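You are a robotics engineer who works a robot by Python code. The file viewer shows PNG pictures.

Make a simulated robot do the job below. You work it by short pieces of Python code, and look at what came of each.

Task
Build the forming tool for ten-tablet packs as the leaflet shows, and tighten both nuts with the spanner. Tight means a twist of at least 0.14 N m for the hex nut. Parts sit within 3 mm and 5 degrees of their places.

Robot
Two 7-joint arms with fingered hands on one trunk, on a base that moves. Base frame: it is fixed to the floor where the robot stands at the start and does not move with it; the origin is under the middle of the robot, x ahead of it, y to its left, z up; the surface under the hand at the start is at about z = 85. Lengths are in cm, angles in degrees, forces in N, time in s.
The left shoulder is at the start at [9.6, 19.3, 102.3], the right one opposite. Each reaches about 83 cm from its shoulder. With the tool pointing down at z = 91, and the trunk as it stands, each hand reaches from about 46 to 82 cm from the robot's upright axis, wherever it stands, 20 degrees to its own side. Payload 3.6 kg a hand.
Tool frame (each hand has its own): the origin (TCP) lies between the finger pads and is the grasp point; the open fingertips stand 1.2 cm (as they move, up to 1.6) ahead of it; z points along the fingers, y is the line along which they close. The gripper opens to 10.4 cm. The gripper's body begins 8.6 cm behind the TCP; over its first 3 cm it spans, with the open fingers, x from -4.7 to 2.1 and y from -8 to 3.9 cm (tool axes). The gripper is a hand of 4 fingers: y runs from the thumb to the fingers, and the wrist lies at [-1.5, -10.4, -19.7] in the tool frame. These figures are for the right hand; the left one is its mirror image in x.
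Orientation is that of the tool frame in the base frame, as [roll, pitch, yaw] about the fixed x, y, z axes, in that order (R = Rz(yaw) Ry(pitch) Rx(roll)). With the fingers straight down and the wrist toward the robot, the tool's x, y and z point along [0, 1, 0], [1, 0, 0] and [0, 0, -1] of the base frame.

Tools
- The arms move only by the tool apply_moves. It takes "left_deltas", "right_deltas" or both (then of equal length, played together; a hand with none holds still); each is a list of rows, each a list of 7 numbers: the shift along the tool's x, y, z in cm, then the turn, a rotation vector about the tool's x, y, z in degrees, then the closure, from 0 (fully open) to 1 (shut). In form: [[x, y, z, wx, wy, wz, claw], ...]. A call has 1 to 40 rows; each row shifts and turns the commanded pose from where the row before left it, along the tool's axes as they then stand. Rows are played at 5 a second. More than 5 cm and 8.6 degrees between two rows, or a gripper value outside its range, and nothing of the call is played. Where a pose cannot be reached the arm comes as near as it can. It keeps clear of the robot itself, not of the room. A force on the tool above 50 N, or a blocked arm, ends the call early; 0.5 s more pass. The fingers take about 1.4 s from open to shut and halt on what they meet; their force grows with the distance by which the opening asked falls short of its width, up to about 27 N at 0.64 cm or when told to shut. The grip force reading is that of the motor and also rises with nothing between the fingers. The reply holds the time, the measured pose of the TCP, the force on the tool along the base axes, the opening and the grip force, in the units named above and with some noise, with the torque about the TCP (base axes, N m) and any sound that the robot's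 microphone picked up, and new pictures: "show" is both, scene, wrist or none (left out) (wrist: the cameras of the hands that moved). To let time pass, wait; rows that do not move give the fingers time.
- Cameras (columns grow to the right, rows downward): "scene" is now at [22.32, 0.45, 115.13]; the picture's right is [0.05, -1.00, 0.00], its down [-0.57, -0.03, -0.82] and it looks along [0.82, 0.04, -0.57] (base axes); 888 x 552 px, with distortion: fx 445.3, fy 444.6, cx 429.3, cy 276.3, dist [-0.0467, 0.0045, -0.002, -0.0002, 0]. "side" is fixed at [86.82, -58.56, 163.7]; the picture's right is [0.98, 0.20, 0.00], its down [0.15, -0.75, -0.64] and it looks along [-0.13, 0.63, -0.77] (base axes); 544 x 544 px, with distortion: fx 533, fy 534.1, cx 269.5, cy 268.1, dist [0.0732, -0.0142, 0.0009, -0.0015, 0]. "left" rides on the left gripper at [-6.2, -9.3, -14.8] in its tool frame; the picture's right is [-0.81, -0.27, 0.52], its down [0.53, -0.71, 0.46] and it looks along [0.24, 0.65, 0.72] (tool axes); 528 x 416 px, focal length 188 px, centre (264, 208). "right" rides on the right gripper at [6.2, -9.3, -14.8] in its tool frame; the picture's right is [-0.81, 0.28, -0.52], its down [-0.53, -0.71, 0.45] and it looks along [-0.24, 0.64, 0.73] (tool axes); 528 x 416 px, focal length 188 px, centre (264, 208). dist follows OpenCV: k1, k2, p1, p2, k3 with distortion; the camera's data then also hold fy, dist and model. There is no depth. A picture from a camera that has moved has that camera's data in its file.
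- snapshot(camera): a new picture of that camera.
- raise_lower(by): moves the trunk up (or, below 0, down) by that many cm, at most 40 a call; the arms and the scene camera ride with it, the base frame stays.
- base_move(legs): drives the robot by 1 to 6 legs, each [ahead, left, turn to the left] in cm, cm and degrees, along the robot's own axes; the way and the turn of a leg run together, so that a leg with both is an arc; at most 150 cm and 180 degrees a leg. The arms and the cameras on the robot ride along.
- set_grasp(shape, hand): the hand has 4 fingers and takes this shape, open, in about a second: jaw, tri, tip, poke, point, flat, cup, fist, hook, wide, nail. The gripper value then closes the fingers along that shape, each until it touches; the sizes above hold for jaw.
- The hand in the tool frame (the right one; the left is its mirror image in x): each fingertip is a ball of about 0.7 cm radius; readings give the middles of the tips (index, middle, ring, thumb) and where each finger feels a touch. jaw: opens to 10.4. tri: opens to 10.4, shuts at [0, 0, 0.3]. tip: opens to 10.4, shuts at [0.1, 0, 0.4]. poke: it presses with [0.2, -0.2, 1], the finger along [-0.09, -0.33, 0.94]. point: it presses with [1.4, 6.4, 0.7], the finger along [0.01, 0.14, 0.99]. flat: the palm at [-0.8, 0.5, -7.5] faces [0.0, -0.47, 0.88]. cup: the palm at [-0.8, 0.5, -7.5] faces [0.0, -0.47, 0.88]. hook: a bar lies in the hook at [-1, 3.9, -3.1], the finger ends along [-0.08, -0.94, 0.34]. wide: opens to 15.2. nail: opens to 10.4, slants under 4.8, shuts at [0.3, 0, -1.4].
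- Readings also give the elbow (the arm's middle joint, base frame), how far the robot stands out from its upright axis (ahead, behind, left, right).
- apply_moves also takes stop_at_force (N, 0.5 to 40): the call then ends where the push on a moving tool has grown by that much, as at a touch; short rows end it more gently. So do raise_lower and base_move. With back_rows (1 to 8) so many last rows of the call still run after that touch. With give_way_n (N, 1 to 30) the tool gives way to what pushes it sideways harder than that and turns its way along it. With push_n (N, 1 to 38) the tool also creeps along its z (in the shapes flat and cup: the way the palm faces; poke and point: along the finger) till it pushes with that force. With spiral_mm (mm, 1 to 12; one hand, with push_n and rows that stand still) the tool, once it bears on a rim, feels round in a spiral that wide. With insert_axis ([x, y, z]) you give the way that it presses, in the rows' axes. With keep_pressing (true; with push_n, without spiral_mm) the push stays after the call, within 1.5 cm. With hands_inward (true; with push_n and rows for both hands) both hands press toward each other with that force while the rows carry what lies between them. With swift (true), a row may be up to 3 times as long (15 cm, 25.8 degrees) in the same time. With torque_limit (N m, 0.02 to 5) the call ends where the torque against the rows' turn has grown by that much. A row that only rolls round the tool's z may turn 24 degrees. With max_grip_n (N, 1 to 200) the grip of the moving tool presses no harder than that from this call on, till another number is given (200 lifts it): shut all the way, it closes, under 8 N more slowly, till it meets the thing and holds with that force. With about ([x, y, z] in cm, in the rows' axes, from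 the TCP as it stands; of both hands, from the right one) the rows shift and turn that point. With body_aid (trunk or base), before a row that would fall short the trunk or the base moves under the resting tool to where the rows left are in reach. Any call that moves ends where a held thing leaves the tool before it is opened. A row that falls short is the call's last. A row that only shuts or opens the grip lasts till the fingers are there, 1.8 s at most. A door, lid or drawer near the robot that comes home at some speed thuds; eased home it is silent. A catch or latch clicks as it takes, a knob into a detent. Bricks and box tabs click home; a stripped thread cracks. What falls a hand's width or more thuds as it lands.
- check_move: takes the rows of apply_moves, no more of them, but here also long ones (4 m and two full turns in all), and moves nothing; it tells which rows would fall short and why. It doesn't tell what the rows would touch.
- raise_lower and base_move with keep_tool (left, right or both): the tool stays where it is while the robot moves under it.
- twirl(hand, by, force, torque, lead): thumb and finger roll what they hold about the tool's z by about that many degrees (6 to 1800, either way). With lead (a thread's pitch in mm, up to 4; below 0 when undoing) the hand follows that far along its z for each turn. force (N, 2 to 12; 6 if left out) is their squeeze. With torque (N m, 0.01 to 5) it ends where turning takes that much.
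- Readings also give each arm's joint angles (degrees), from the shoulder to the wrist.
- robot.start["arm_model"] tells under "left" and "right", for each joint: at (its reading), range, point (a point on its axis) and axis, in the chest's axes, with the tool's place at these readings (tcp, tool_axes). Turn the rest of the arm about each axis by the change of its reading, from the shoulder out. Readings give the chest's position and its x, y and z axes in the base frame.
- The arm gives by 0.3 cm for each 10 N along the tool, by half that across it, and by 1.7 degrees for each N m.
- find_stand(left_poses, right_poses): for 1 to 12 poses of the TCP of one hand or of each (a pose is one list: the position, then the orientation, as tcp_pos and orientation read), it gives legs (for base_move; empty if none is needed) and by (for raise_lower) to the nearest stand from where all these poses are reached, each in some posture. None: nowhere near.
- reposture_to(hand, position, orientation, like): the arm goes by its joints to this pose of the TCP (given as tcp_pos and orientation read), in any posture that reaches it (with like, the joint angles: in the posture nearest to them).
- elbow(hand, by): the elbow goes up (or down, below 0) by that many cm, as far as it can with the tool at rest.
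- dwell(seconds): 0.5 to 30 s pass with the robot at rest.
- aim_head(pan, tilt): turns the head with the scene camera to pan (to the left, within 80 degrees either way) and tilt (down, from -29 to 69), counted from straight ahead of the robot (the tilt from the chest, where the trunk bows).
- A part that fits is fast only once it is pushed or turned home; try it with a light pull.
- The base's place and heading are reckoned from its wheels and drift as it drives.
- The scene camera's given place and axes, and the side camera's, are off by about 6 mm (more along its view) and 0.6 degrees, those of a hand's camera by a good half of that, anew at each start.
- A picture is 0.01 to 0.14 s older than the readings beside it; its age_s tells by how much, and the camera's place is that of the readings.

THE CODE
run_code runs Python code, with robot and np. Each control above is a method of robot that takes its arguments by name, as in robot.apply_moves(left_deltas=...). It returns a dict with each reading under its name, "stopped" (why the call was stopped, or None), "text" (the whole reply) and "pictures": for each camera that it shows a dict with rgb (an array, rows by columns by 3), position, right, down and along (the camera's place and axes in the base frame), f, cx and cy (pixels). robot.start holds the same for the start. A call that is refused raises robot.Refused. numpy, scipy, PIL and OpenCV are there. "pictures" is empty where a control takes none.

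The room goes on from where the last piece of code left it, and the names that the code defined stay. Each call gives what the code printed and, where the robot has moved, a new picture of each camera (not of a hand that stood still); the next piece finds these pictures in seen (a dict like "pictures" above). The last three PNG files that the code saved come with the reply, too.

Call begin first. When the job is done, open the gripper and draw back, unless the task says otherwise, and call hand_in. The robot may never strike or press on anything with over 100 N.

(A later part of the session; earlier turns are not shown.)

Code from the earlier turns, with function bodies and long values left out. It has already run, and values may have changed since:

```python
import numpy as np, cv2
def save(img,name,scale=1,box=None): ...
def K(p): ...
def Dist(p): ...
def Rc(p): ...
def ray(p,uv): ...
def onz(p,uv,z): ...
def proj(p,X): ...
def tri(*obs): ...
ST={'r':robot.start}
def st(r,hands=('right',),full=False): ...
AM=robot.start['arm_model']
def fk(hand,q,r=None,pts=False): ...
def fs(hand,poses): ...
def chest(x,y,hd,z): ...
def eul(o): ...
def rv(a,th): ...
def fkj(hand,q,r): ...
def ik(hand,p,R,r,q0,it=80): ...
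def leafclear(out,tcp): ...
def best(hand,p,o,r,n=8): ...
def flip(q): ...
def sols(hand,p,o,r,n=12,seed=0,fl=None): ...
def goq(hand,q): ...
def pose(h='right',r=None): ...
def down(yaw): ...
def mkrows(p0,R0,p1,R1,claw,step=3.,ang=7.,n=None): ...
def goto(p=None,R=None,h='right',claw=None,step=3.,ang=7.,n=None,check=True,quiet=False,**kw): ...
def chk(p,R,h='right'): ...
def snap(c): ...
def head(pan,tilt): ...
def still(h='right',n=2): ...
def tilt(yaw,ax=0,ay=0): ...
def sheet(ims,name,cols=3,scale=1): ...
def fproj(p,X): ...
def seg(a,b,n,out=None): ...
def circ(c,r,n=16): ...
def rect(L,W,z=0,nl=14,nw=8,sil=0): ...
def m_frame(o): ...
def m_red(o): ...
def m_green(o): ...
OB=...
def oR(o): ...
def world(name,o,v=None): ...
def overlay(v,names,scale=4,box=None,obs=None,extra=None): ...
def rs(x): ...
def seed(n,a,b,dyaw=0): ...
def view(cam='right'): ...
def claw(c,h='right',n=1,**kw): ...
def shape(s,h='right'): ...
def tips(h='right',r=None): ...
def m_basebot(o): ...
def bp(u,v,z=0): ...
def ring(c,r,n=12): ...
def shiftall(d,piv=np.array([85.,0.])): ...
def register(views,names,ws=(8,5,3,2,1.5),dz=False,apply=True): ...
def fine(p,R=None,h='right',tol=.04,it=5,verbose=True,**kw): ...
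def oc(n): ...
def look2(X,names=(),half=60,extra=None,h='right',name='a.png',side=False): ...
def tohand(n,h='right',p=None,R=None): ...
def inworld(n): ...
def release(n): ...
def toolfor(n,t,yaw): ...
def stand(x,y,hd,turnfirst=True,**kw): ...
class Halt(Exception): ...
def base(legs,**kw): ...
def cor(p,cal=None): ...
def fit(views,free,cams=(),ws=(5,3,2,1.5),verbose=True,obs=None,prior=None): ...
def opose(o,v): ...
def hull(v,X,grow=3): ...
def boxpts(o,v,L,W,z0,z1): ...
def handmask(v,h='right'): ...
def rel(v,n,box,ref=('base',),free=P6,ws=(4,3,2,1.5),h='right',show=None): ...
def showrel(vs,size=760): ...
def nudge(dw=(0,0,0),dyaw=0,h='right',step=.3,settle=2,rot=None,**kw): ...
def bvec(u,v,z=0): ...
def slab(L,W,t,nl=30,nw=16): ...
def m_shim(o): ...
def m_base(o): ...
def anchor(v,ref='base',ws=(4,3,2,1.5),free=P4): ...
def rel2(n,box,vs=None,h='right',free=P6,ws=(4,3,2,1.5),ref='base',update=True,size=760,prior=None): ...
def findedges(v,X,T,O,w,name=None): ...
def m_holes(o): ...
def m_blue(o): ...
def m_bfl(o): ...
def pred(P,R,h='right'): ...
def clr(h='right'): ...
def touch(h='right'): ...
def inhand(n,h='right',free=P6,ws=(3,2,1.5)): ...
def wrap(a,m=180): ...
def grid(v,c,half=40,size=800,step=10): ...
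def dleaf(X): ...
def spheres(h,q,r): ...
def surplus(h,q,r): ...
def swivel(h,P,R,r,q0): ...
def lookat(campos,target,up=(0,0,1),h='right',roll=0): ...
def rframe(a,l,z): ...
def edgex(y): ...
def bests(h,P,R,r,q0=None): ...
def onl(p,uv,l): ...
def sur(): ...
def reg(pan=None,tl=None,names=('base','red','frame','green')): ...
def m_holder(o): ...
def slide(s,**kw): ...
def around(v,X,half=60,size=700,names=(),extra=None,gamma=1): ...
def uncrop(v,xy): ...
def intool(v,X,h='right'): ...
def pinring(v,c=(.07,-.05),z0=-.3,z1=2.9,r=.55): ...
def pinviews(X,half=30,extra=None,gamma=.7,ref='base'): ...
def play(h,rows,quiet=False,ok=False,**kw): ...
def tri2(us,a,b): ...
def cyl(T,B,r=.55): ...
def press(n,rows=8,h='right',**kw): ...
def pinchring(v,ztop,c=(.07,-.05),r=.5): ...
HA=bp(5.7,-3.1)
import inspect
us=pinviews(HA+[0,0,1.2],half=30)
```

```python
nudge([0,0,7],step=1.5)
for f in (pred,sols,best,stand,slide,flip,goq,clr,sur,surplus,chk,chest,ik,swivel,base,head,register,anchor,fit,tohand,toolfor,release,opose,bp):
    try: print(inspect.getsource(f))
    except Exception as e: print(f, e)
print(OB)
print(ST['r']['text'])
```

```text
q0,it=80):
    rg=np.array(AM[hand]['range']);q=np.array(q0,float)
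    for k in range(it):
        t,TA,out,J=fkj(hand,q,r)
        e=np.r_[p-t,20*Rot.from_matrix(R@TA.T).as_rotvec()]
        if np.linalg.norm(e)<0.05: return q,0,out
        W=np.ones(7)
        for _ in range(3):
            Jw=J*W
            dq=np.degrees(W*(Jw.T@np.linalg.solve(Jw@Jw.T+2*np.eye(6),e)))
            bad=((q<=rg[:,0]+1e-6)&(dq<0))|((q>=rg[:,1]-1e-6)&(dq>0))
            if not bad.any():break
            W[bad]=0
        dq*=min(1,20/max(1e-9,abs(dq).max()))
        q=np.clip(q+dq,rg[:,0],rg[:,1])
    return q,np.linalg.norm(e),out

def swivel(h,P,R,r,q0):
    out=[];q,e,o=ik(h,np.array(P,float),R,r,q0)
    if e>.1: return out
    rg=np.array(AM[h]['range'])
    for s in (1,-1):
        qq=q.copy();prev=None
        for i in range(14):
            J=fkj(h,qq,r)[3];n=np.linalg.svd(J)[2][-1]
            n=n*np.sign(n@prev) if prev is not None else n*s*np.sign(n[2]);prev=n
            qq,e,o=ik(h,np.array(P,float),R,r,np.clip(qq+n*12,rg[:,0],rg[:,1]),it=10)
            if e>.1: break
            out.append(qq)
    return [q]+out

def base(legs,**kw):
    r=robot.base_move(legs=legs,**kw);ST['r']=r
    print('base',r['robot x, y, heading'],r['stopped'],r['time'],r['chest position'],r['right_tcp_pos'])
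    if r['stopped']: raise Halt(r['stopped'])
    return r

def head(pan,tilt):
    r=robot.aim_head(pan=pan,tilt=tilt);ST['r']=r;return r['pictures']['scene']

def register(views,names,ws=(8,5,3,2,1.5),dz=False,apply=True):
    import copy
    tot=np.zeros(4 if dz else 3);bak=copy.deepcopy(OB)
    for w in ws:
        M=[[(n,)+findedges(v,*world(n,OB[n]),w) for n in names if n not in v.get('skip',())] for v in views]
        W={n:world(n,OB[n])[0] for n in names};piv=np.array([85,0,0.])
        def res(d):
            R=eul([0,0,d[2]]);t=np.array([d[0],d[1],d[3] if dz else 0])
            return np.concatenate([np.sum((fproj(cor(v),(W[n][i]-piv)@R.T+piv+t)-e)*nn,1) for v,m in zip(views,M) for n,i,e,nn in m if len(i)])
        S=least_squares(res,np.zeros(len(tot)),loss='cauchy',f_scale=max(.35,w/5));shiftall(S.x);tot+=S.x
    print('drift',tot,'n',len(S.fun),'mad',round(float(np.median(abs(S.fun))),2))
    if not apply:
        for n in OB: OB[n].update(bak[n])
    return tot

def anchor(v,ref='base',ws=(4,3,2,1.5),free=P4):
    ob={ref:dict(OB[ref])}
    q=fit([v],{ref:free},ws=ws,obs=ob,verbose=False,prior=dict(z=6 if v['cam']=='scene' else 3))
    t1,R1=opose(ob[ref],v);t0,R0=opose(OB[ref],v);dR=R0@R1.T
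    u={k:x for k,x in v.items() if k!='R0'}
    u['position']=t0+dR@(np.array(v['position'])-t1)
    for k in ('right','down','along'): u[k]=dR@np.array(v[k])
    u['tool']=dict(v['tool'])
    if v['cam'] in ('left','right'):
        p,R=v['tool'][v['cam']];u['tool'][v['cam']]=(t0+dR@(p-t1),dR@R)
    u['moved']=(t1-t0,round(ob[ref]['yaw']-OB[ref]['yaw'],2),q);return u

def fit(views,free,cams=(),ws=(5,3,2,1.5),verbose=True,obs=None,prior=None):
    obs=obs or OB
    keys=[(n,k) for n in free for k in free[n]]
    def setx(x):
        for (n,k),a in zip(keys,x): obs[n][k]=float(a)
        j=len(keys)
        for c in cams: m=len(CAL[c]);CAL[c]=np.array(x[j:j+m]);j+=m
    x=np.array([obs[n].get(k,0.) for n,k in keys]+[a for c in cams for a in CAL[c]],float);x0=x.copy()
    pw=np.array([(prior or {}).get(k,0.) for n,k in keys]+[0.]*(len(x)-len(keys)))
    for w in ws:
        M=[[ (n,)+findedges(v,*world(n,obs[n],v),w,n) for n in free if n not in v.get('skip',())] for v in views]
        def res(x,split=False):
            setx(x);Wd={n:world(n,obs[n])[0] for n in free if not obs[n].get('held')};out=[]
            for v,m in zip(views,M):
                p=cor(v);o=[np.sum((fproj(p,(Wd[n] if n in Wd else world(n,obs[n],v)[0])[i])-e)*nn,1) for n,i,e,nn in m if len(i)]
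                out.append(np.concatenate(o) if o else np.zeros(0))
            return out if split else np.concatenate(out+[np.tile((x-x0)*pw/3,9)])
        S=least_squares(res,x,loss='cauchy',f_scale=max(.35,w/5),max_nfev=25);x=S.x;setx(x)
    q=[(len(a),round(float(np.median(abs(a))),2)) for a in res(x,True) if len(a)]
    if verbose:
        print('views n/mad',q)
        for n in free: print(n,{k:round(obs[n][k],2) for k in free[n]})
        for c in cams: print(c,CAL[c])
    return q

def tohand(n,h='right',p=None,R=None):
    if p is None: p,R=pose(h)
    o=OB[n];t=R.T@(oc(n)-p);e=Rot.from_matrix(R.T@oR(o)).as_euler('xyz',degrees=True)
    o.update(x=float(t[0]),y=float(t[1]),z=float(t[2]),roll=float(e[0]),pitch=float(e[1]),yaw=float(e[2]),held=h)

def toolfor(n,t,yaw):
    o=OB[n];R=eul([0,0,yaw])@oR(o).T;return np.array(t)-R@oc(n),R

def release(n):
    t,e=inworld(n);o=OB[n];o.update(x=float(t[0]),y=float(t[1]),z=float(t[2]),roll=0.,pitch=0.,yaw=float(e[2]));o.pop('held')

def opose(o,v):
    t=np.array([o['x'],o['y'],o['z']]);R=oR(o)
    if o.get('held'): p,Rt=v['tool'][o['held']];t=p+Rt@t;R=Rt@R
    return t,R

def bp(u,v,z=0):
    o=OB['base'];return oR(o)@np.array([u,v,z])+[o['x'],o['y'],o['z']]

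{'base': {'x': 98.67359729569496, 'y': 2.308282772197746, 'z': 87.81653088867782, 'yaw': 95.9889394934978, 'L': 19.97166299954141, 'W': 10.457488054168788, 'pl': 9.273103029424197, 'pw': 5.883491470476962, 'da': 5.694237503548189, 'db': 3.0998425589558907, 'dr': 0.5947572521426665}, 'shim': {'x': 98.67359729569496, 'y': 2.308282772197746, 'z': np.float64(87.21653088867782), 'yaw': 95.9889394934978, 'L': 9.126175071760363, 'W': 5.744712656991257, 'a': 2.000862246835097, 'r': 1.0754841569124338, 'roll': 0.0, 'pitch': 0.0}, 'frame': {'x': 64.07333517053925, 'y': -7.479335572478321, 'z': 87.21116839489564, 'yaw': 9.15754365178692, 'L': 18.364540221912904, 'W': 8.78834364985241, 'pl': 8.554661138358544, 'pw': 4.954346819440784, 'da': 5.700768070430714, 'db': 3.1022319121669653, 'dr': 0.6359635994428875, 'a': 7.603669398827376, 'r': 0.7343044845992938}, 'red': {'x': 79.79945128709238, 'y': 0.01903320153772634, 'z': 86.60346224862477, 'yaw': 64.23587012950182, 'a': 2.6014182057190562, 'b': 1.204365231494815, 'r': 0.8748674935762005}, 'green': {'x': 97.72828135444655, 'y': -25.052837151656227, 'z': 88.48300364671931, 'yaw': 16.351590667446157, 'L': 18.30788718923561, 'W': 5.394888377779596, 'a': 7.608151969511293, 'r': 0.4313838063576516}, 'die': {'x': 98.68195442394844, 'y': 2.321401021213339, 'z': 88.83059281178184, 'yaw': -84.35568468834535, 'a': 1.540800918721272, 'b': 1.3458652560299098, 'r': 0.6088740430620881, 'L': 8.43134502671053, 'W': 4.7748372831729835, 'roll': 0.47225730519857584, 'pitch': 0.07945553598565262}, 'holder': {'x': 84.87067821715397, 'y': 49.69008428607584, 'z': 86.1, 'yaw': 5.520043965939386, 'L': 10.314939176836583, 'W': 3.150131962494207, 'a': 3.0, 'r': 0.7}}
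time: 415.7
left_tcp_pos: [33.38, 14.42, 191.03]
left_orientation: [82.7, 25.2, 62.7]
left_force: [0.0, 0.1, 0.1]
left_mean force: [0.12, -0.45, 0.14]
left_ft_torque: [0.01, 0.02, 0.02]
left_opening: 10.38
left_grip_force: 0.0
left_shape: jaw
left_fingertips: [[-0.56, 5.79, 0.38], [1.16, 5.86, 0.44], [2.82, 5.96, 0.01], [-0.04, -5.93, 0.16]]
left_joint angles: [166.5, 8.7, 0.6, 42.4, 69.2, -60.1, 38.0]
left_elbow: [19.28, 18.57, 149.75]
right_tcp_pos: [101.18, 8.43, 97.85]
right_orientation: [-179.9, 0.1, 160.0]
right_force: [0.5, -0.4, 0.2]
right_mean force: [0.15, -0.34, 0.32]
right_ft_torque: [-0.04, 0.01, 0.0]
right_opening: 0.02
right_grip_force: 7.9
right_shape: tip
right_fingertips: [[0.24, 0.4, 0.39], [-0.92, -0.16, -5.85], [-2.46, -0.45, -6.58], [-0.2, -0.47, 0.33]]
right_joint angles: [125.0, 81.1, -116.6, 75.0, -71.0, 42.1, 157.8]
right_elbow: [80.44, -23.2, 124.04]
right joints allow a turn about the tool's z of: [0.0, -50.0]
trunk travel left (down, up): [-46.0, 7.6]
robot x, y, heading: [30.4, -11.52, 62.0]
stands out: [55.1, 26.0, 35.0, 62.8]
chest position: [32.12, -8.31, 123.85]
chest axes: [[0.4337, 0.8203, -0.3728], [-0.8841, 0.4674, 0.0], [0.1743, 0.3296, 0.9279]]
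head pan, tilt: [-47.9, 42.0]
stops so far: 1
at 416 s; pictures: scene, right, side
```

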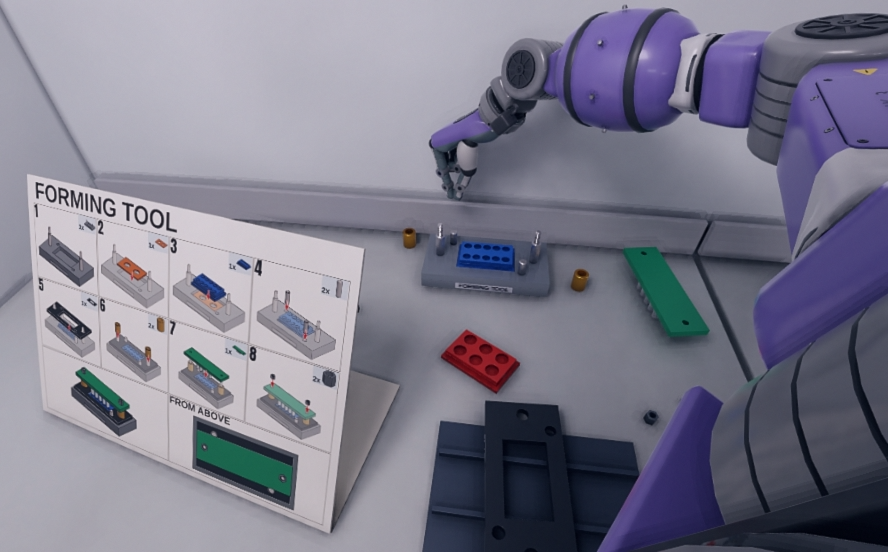

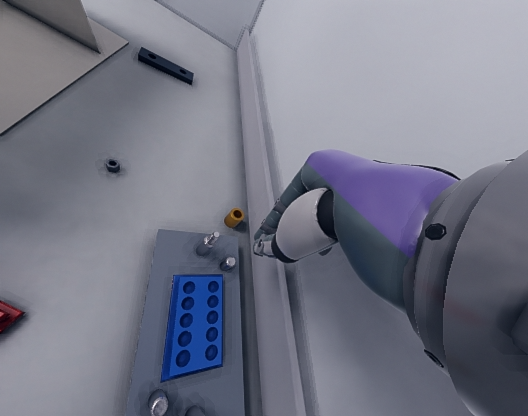

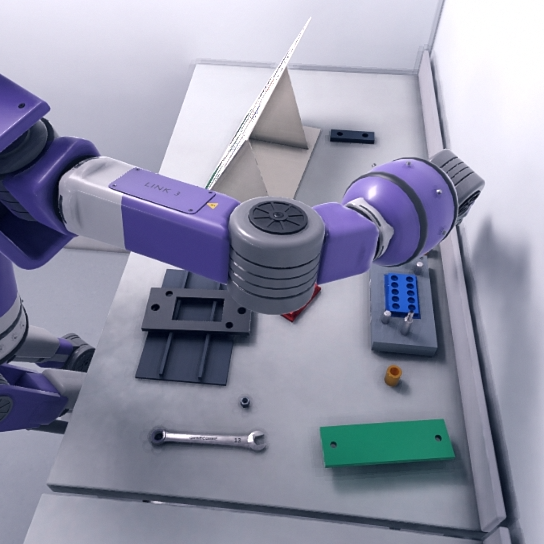

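```python
np.set_printoptions(precision=2,suppress=True,linewidth=160)
rg=np.array(AM['right']['range'])
def margin(q): return np.minimum(q-rg[:,0],rg[:,1]-q).min()
def evalpose(r,P,yaw,fl=True):
    out=[]
    for q,o,m in sols('right',P,down(yaw) if np.ndim(yaw)==0 else yaw,r,4,fl=fl):
        for qq in swivel('right',P,down(yaw) if np.ndim(yaw)==0 else yaw,r,q):
            s=surplus('right',qq,r);out.append((min(margin(qq)/3,s.min()),margin(qq),s.min(),qq))
        break
    if not out: return None
    return max(out,key=lambda a:a[0])
for S in [(28,1.3,25,108),(28,1.3,25,114),(27,4,6,108),(28,1.3,15,110),(29,-3,30,112),(28,1.3,35,112)]:
    r=chest(*S);print(S)
    for P,yw in [((64.1,-7.5,87),189),((64.1,-7.5,96),189),((80,-5,97),140),((98.7,2.3,96),96),((98.7,2.3,89),96)]:
        e=evalpose(r,P,yw);print('   ',P,yw,None if e is None else (round(e[1]),round(e[2],1),e[3].round()))
```

```text
(28, 1.3, 25, 108)
    (64.1, -7.5, 87) 189 None
    (64.1, -7.5, 96) 189 (3, np.float64(12.2), array([ 80., 112., -32., 141., 137., -59., -45.]))
    (80, -5, 97) 140 (17, np.float64(13.5), array([100.,  84., -44., 127.,  90., -74.,  18.]))
    (98.7, 2.3, 96) 96 (32, np.float64(6.3), array([128.,  51., -79.,  89.,  61., -83.,  55.]))
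    (98.7, 2.3, 89) 96 (39, np.float64(6.2), array([121.,  53., -81.,  91.,  56., -76.,  59.]))
(28, 1.3, 25, 114)
    (64.1, -7.5, 87) 189 (3, np.float64(6.3), array([100., 100., -87., 141., 104., -47., -44.]))
    (64.1, -7.5, 96) 189 (2, np.float64(12.2), array([103., 102., -67., 142., 119., -60., -39.]))
    (80, -5, 97) 140 (16, np.float64(14.4), array([ 99.,  86., -59., 128.,  83., -62.,  19.]))
    (98.7, 2.3, 96) 96 (40, np.float64(6.2), array([119.,  51., -82.,  87.,  58., -75.,  58.]))
    (98.7, 2.3, 89) 96 (47, np.float64(6.2), array([112.,  51., -85.,  87.,  53., -68.,  62.]))
(27, 4, 6, 108)
    (64.1, -7.5, 87) 189 (12, np.float64(6.3), array([111.,  74., -75., 132., 111., -64., -40.]))
    (64.1, -7.5, 96) 189 (15, np.float64(12.2), array([120.,  71., -66., 129., 122., -75., -33.]))
    (80, -5, 97) 140 (31, np.float64(14.4), array([132.,  58., -81., 113.,  92., -67.,  12.]))
    (98.7, 2.3, 96) 96 (20, np.float64(6.2), array([ 150.,   18., -121.,   66.,   94.,  -54.,   49.]))
    (98.7, 2.3, 89) 96 (45, np.float64(6.2), array([122.,  23., -83.,  69.,  59., -70.,  49.]))
(28, 1.3, 15, 110)
    (64.1, -7.5, 87) 189 (5, np.float64(6.3), array([100.,  85., -71., 139., 106., -57., -36.]))
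    (64.1, -7.5, 96) 189 (7, np.float64(12.2), array([110.,  83., -59., 137., 119., -70., -30.]))
    (80, -5, 97) 140 (23, np.float64(14.4), array([122.,  69., -73., 121.,  86., -68.,  19.]))
    (98.7, 2.3, 96) 96 (20, np.float64(6.2), array([ 150.,   30., -123.,   78.,   85.,  -56.,   60.]))
    (98.7, 2.3, 89) 96 (43, np.float64(6.3), array([119.,  36., -84.,  80.,  56., -72.,  57.]))
(29, -3, 30, 112)
    (64.1, -7.5, 87) 189 None
    (64.1, -7.5, 96) 189 None
    (80, -5, 97) 140 (12, np.float64(14.4), array([ 94.,  87., -49., 132.,  82., -68.,  27.]))
    (98.7, 2.3, 96) 96 (34, np.float64(6.2), array([122.,  54., -81.,  92.,  58., -81.,  62.]))
    (98.7, 2.3, 89) 96 (41, np.float64(6.2), array([115.,  54., -84.,  92.,  52., -74.,  67.]))
(28, 1.3, 35, 112)
    (64.1, -7.5, 87) 189 None
    (64.1, -7.5, 96) 189 None
    (80, -5, 97) 140 (12, np.float64(14.4), array([ 82., 111., -46., 132.,  95., -49.,  14.]))
    (98.7, 2.3, 96) 96 (36, np.float64(6.2), array([121.,  68., -80.,  96.,  59., -79.,  58.]))
    (98.7, 2.3, 89) 96 (44, np.float64(6.2), array([113.,  68., -83.,  97.,  54., -71.,  63.]))
at 416 s; pictures: none, as the robot has not moved
```

```python
goto([96,3,103],160,step=3)
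goto([90,-8,112],160,step=3)
sur()
q=np.array(ST['r']['right_joint angles']);qf=flip(q);print(qf)
qm=q.copy();qm[5]=0;qm[4]=(q[4]+qf[4])/2;qm[6]=(q[6]+qf[6])/2
for a,b in ((q,qm),(qm,qf)):
    for s in np.linspace(0,1,5):
        qq=a+(b-a)*s;print(qq.round(),fkj('right',qq,ST['r'])[0].round(1),surplus('right',qq,ST['r']))
```

```text
right t 417.0 pos [96.15, 2.97, 103.16] ori [179.8, 0.2, 159.9] F [0.5, -0.3, -0.6] T [0.02, 0.04, -0.01] open 0.02 grip 7.9
right t 418.8 pos [89.78, -8.02, 111.93] ori [179.9, 0.1, 160.0] F [-0.1, -0.5, -0.7] T [0.0, 0.04, 0.01] open 0.02 grip 8.0
q [141.2, 116.0, -89.9, 111.5, -84.7, 82.9, 168.5] elbow [71.63, -37.86, 117.82] surplus [24.82 82.77 15.63 24.52] chest [32.07, -8.34, 123.86]
[141.2 116.  -89.9 111.5  95.3 -82.9 -11.5]
[141. 116. -90. 112. -85.  83. 168.] [ 89.8  -8.1 111.9] [24.82 82.77 15.63 24.52]
[141. 116. -90. 112. -62.  62. 146.] [ 87.4  -0.1 118.7] [23.06 78.27 18.53 24.52]
[141. 116. -90. 112. -40.  41. 124.] [ 87.3   3.7 128.2] [25.71 77.82 19.01 24.52]
[141. 116. -90. 112. -17.  21. 101.] [ 91.2   3.2 136.5] [26.87 80.18 17.31 24.52]
[141. 116. -90. 112.   5.   0.  78.] [ 97.9  -0.1 139.2] [27.93 83.39 13.09 24.52]
[141. 116. -90. 112.   5.   0.  78.] [ 97.9  -0.1 139.2] [27.93 83.39 13.09 24.52]
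[141. 116. -90. 112.  28. -21.  56.] [103.8  -3.4 135. ] [28.69 84.71  8.66 24.52]
[141. 116. -90. 112.  50. -41.  34.] [104.8  -5.2 126.1] [27.77 85.    6.58 24.52]
[141. 116. -90. 112.  73. -62.  11.] [ 99.4  -6.2 117.1] [26.16 84.2   8.83 24.52]
[141. 116. -90. 112.  95. -83. -12.] [ 89.8  -8.  111.9] [24.8  82.75 15.64 24.52]
at 419 s; pictures: scene, right, side
```

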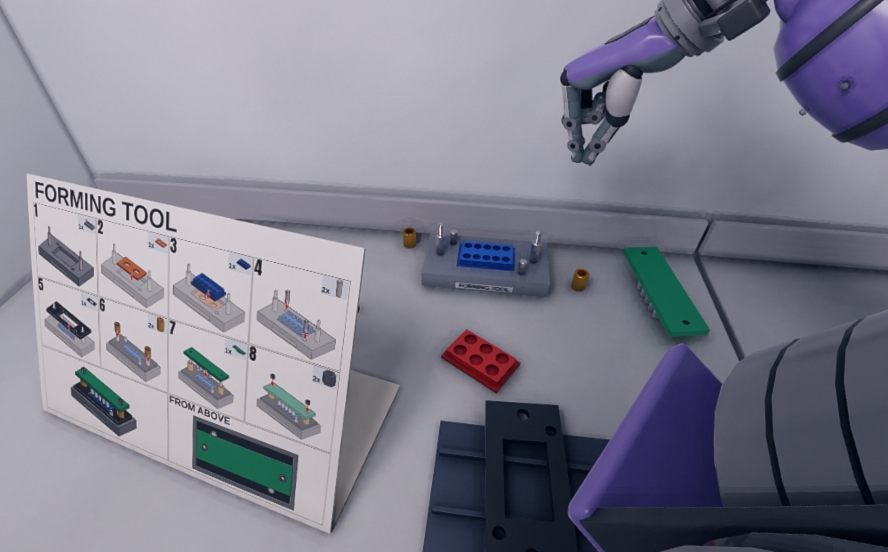

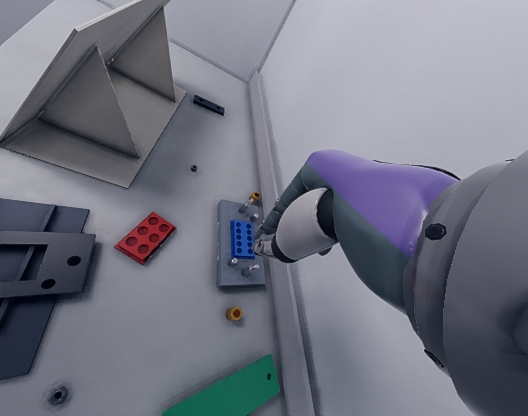

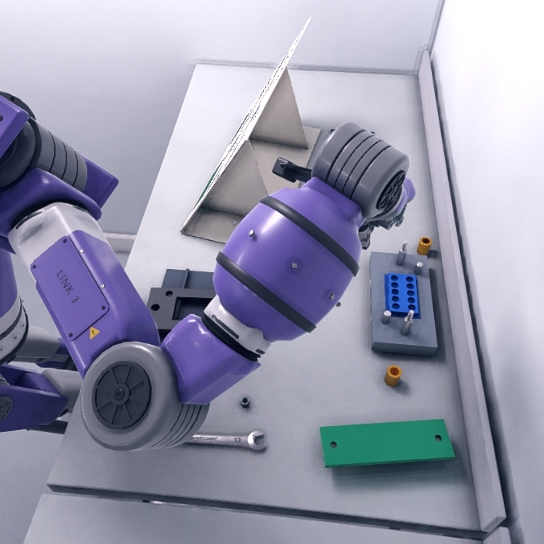

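```python
goto([84,-6,112],160,step=3)
def doflip(h='right'):
    q=np.array(ST['r'][h+'_joint angles']);qf=flip(q)
    qm=q.copy();qm[5]=0;qm[4]=(q[4]+qf[4])/2;qm[6]=(q[6]+qf[6])/2
    mn=np.min([surplus(h,a+(b-a)*s,ST['r']) for a,b in ((q,qm),(qm,qf)) for s in np.linspace(0,1,6)],0);print(q,qf,mn)
    assert mn.min()>8
    ST['r']=goq(h,qm);ST['r']=goq(h,qf)
doflip()
sur()
```

```text
right t 420.3 pos [84.26, -5.95, 111.98] ori [-179.9, -0.2, 160.0] F [0.6, -0.2, 0.1] T [-0.04, 0.03, 0.01] open 0.02 grip 7.5
[ 87.5 126.6 -60.8 124.6 -68.3  52.7 172.2] [ 87.5 126.6 -60.8 124.6 111.7 -52.7  -7.8] [18.11 75.35 14.4  31.26]
right t 422.8 pos [90.52, 3.93, 127.69] ori [127.9, 2.9, 154.0] F [-0.1, -0.5, -0.1] T [0.01, -0.01, -0.01] open 0.02 grip 8.3
[87.7, 126.5, -61.3, 124.7, 13.3, 0.1, 90.5] [66.49, -40.95, 131.34] [32.25, -8.3, 124.04] [43.2, 26.0, 35.1, 54.5]
right t 425.4 pos [84.36, -5.95, 112.24] ori [-179.8, 0.0, 159.8] F [-0.2, -0.2, 0.9] T [0.02, 0.0, 0.02] open 0.02 grip 7.8
[87.0, 126.3, -60.9, 124.4, 111.4, -52.4, -7.7] [66.83, -40.8, 131.57] [32.08, -8.34, 124.29] [34.4, 26.0, 35.0, 54.7]
q [87.0, 126.3, -60.9, 124.4, 111.4, -52.4, -7.7] elbow [66.83, -40.8, 131.57] surplus [19.74 80.09 20.9  31.59] chest [32.08, -8.34, 124.29]
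at 425 s; pictures: scene, right, side
```

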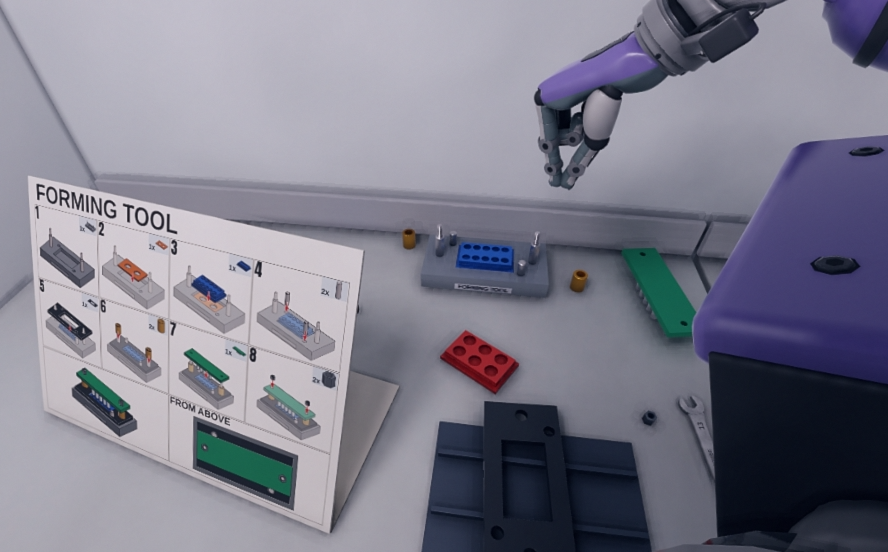

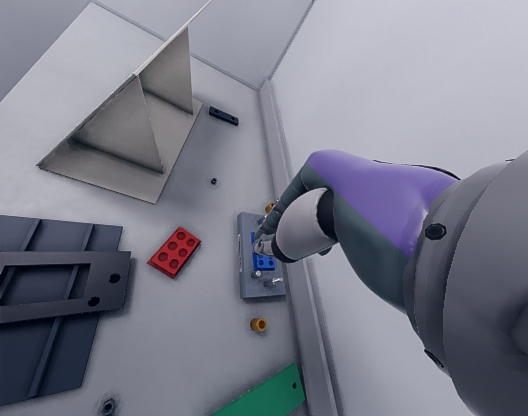

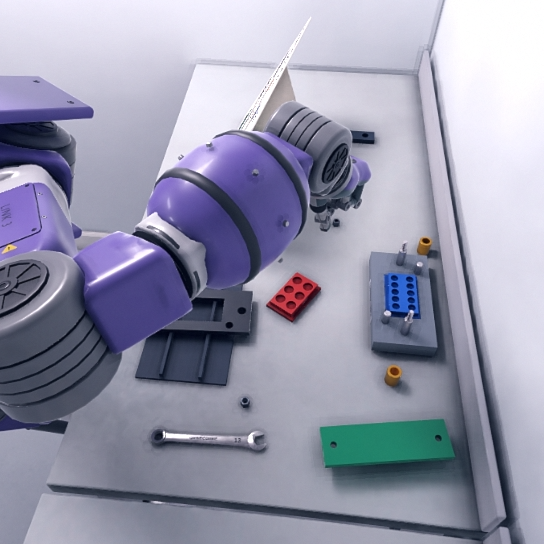

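```python
stand(28.5,-4,37,turnfirst=False)
sur()
stand(27,4,6,turnfirst=False)
sur();print(pose()[0],ST['r']['right_orientation'])
```

```text
base [28.34, -3.69, 36.9] None 428.0 [31.34, -1.77, 124.22] [79.43, -21.85, 112.23]
q [87.0, 126.3, -60.9, 124.5, 111.3, -52.3, -7.5] elbow [48.91, -46.16, 131.54] surplus [30.67 90.52 27.08 31.51] chest [31.34, -1.77, 124.22]
base [27.35, 3.95, 5.3] None 430.9 [30.56, 4.19, 124.19] [61.09, -38.07, 112.21]
q [87.0, 126.3, -60.9, 124.5, 111.3, -52.3, -7.5] elbow [22.46, -42.78, 131.5] surplus [43.67 87.58 47.26 31.49] chest [30.56, 4.19, 124.19]
[ 61.09 -38.07 112.21] [-180.0, 0.0, 103.0]
at 431 s; pictures: scene, right, left, side
```

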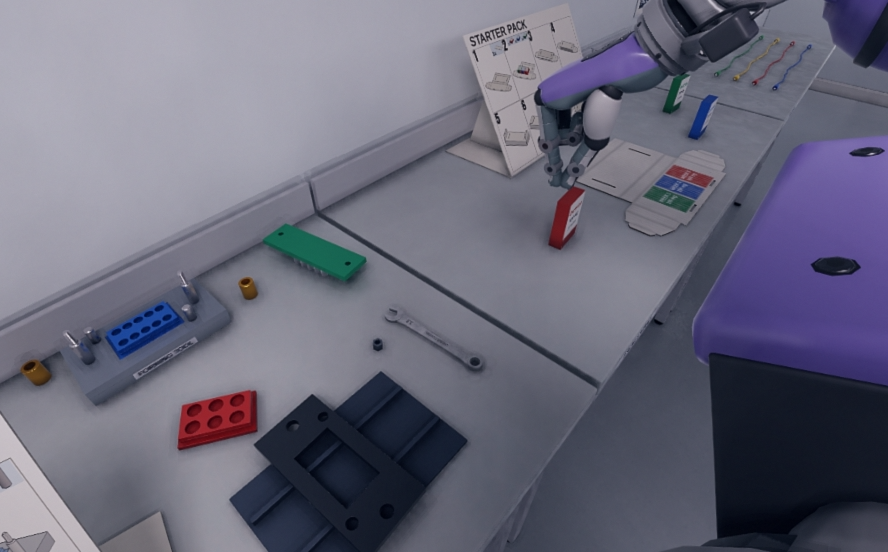

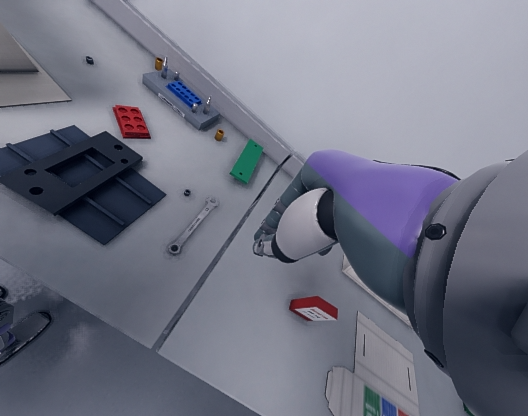

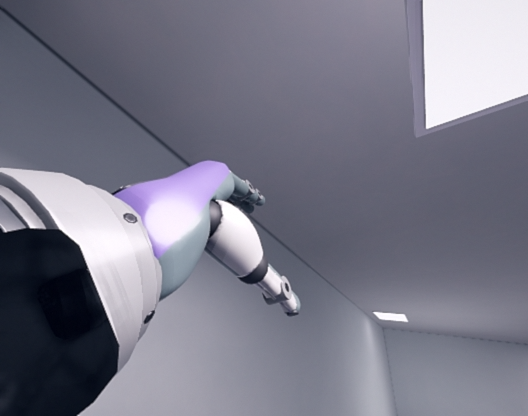

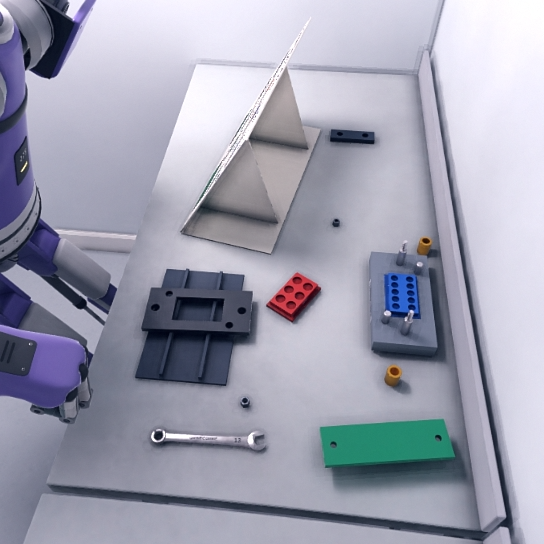

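```python
goto([74,-28,121],130,step=3)
sur()
r=robot.raise_lower(by=-16);ST['r']=r;print(r['stopped'],r['chest position'],r['right_tcp_pos'],r['left_tcp_pos'],r['left_elbow']);sur()
print(r['chest axes'],r['head pan, tilt'])
v,d=reg(-18,28)
sheet([overlay(v,['base','red','frame','green'],1500)],'a.png',1)
```

```text
right t 432.8 pos [74.1, -27.9, 121.08] ori [-179.8, -0.3, 130.0] F [0.3, 0.4, 0.3] T [-0.02, -0.02, 0.03] open 0.02 grip 8.1
q [87.5, 75.0, -26.4, 100.8, 98.5, -94.3, -8.7] elbow [46.49, -43.5, 122.1] surplus [38.34 88.2  33.05 28.85] chest [30.56, 4.21, 124.19]
None [33.97, 4.53, 108.61] [74.12, -28.1, 105.11] [63.9, 16.78, 171.24] [53.16, 30.17, 131.44]
q [82.1, 76.5, -5.3, 107.3, 99.7, -97.4, -6.5] elbow [47.92, -44.17, 104.51] surplus [32.75 88.3  33.29 11.42] chest [33.97, 4.53, 108.61]
[[0.8252, 0.0774, -0.5596], [-0.0934, 0.9956, 0.0], [0.5571, 0.0523, 0.8288]] [-47.9, 42.0]
drift [-0.09 -0.75 -0.85] n 340 mad 0.15
at 437 s; pictures: scene, right, left, side, a.png
```

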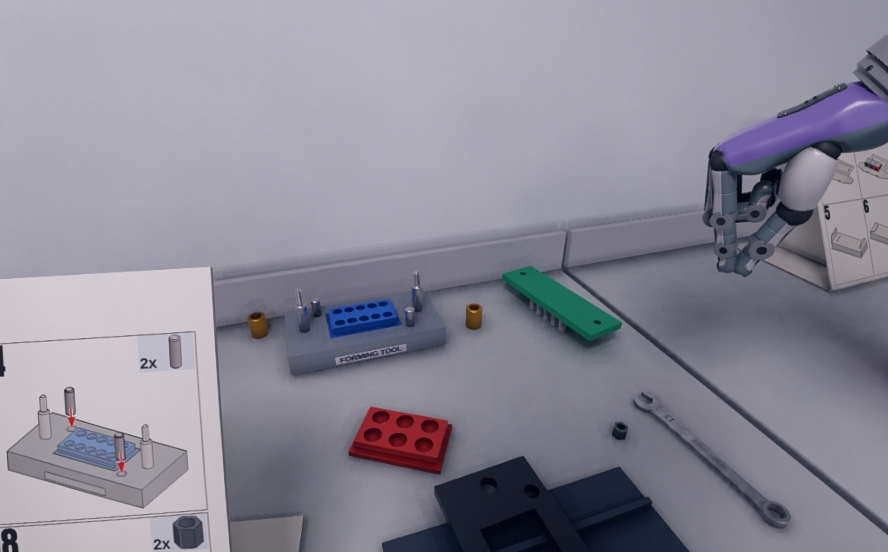

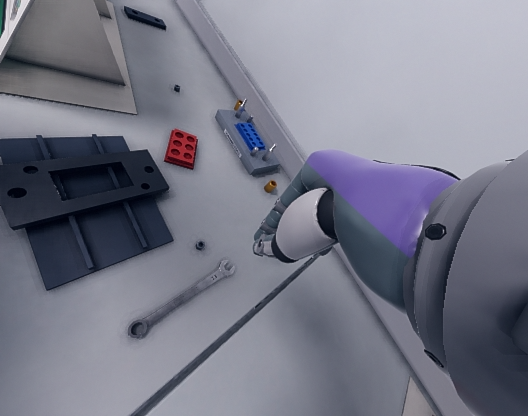

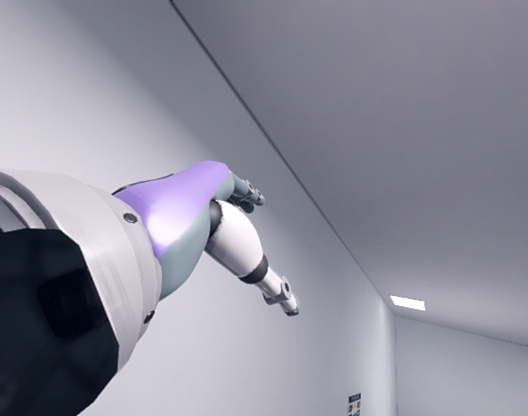

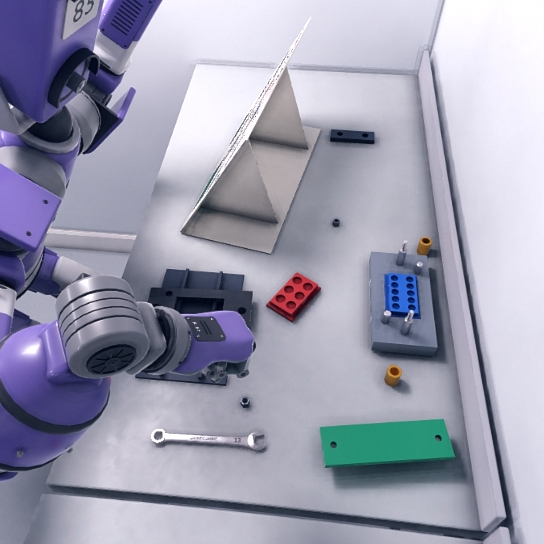

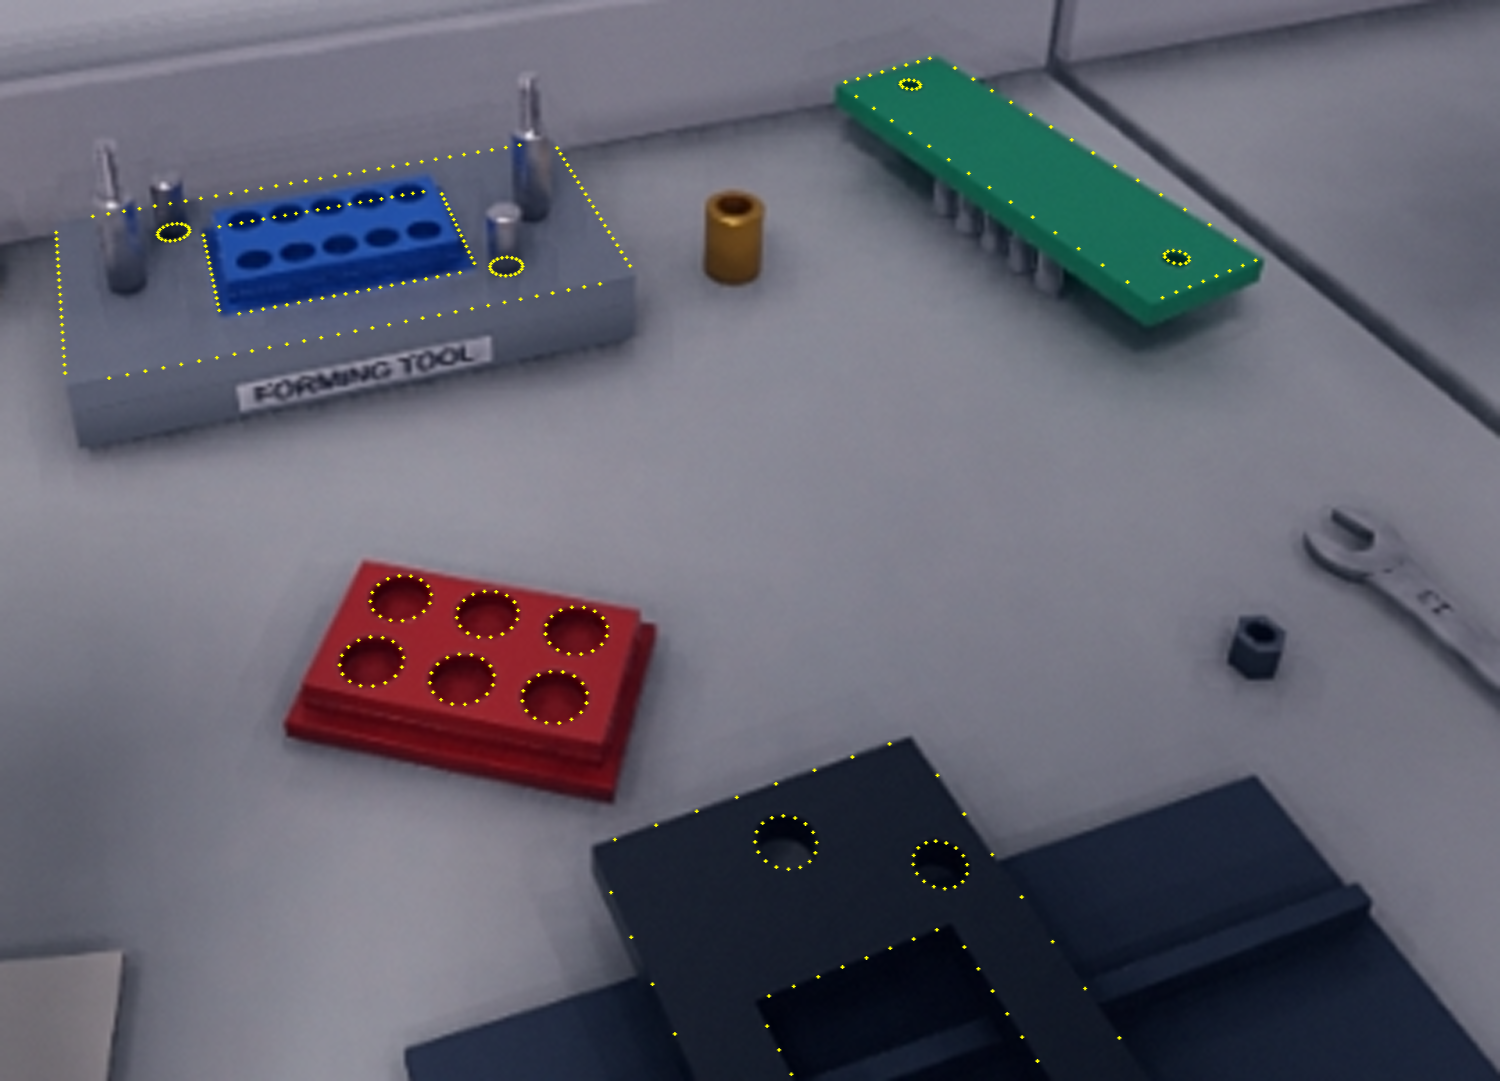

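```python
r=robot.elbow(hand='right',by=12);ST['r']=r;sur()
shape('tri')
goto([72,-20,100],165,step=3,claw=.14)
claw(.14,n=2);touch();sur()
v=view('scene');p,R=pose()
tp=np.array(ST['r']['right_fingertips'])@R.T+p
sheet([around(v,tp,150,1000,gamma=.8)],'a.png',1)
```

```text
q [102.4, 86.1, -34.4, 107.5, 106.5, -86.5, -9.1] elbow [44.69, -44.94, 108.49] surplus [33.72 88.62 33.2  15.62] chest [33.98, 4.36, 109.06]
right t 441.7 pos [72.03, -19.96, 100.03] ori [179.9, 0.0, 165.1] F [-1.0, 0.0, -1.1] T [0.02, -0.02, 0.02] open 9.04 grip 0.0
right t 442.2 pos [72.03, -19.94, 100.03] ori [179.9, -0.1, 165.0] F [-0.6, 0.7, 0.4] T [-0.03, 0.0, -0.02] open 9.04 grip 0.0
tips [[0.83, 5.19, 0.4], [-0.9, 5.21, 0.33], [-2.47, -0.75, -5.58], [0.02, -5.28, 0.3]] touch None F [0.4, -0.31, 0.49] T [-0.03, 0.0, -0.02] grip 0.0 open 9.04
q [97.9, 77.2, -35.9, 111.0, 116.7, -87.7, -32.0] elbow [49.09, -43.39, 105.44] surplus [25.07 88.23 34.52 12.6 ] chest [34.08, 4.56, 108.58]
at 442 s; pictures: scene, right, side, a.png
```

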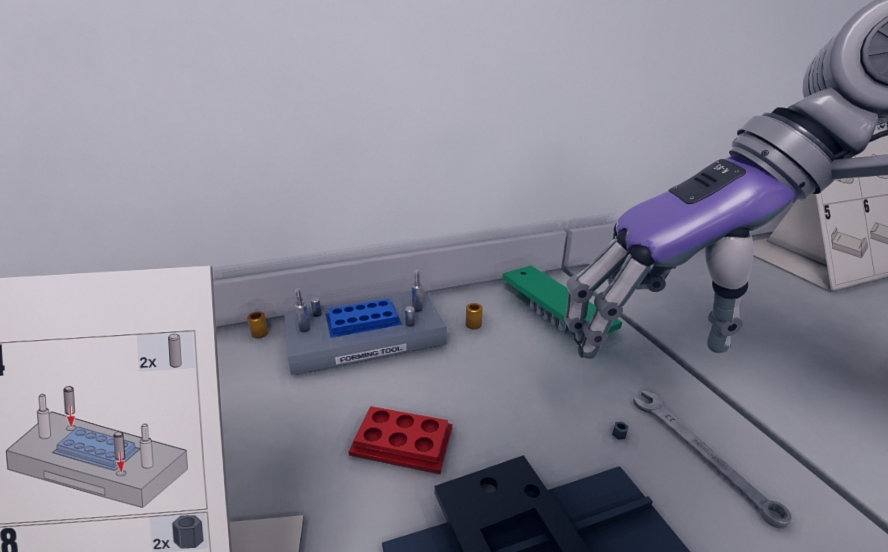

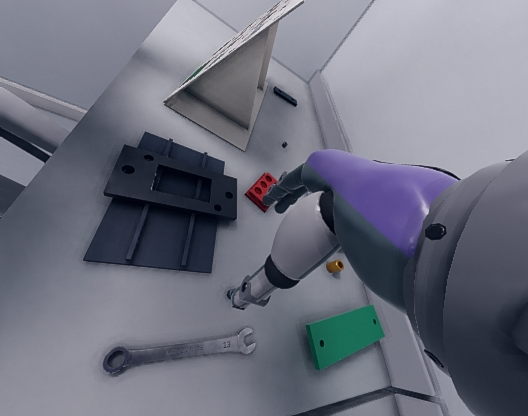

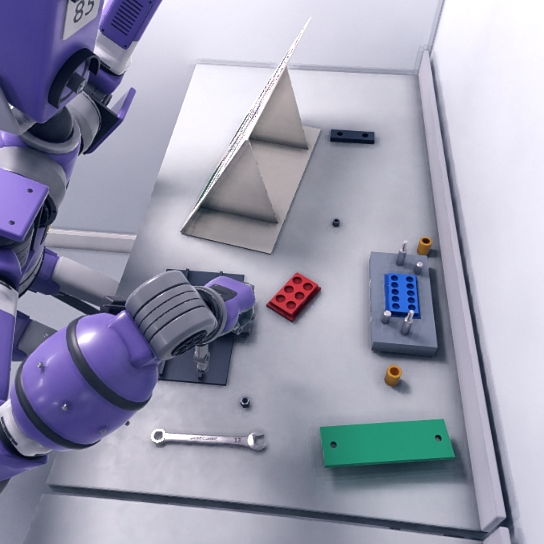

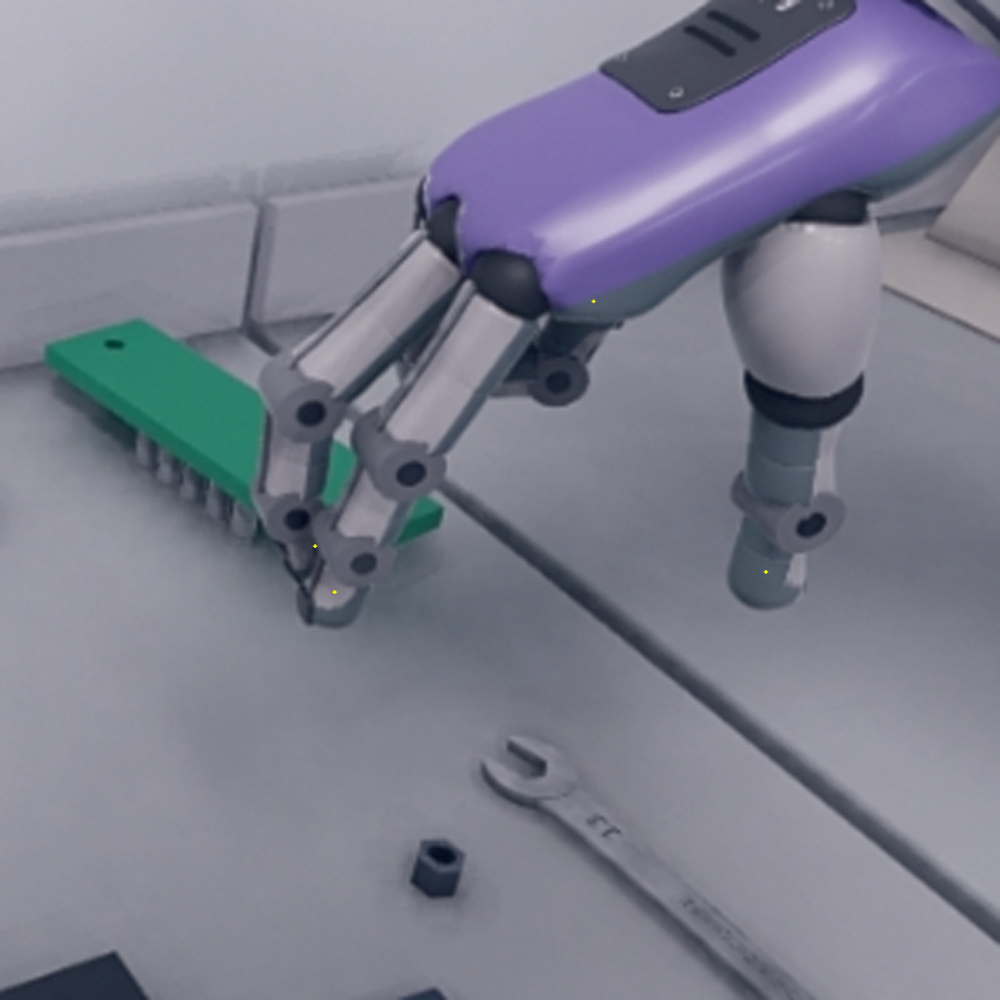

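```python
o=OB['frame'];print(o)
goto([o['x'],o['y'],93],o['yaw']+180,step=2.5,claw=0)
sur()
head(-32,48)
fine([o['x'],o['y'],90.5],o['yaw']+180)
vs=[view('scene'),view()]
for v in vs: v['mask']=handmask(v)
for v in vs:
    ob={'frame':dict(OB['frame'])};print(fit([v],{'frame':('x','y','yaw')},obs=ob))
sheet([overlay(v,['frame'],760) for v in vs],'a.png',2);sur()
```

```text
{'x': 63.87068914983518, 'y': -7.918294575668861, 'z': 87.21116839489564, 'yaw': 8.304475884611078, 'L': 18.364540221912904, 'W': 8.78834364985241, 'pl': 8.554661138358544, 'pw': 4.954346819440784, 'da': 5.700768070430714, 'db': 3.1022319121669653, 'dr': 0.6359635994428875, 'a': 7.603669398827376, 'r': 0.7343044845992938}
right t 444.0 pos [63.85, -7.85, 93.05] ori [-179.8, 0.0, -171.8] F [-0.4, 0.8, -0.3] T [-0.01, 0.02, -0.02] open 9.58 grip 0.1
q [94.1, 67.3, -43.0, 131.6, 113.1, -79.8, -30.5] elbow [53.45, -41.22, 101.91] surplus [12.8  79.53 39.62  8.84] chest [34.13, 4.45, 108.27]
right t 449.0 pos [63.82, -7.86, 90.64] ori [-179.9, -0.1, -171.4] F [0.1, 0.2, -0.9] T [-0.04, 0.01, -0.02] open 9.58 grip 0.0
views n/mad [(80, 0.17)]
frame {'x': 63.87, 'y': -7.93, 'yaw': 8.13}
[(80, 0.17)]
views n/mad [(76, 0.15)]
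frame {'x': 63.86, 'y': -7.8, 'yaw': 8.2}
[(76, 0.15)]
q [90.0, 68.3, -44.1, 132.5, 110.3, -77.0, -33.0] elbow [52.41, -41.7, 101.13] surplus [12.95 79.49 39.66  8.14] chest [34.13, 4.44, 108.27]
at 449 s; pictures: scene, right, side, a.png
```

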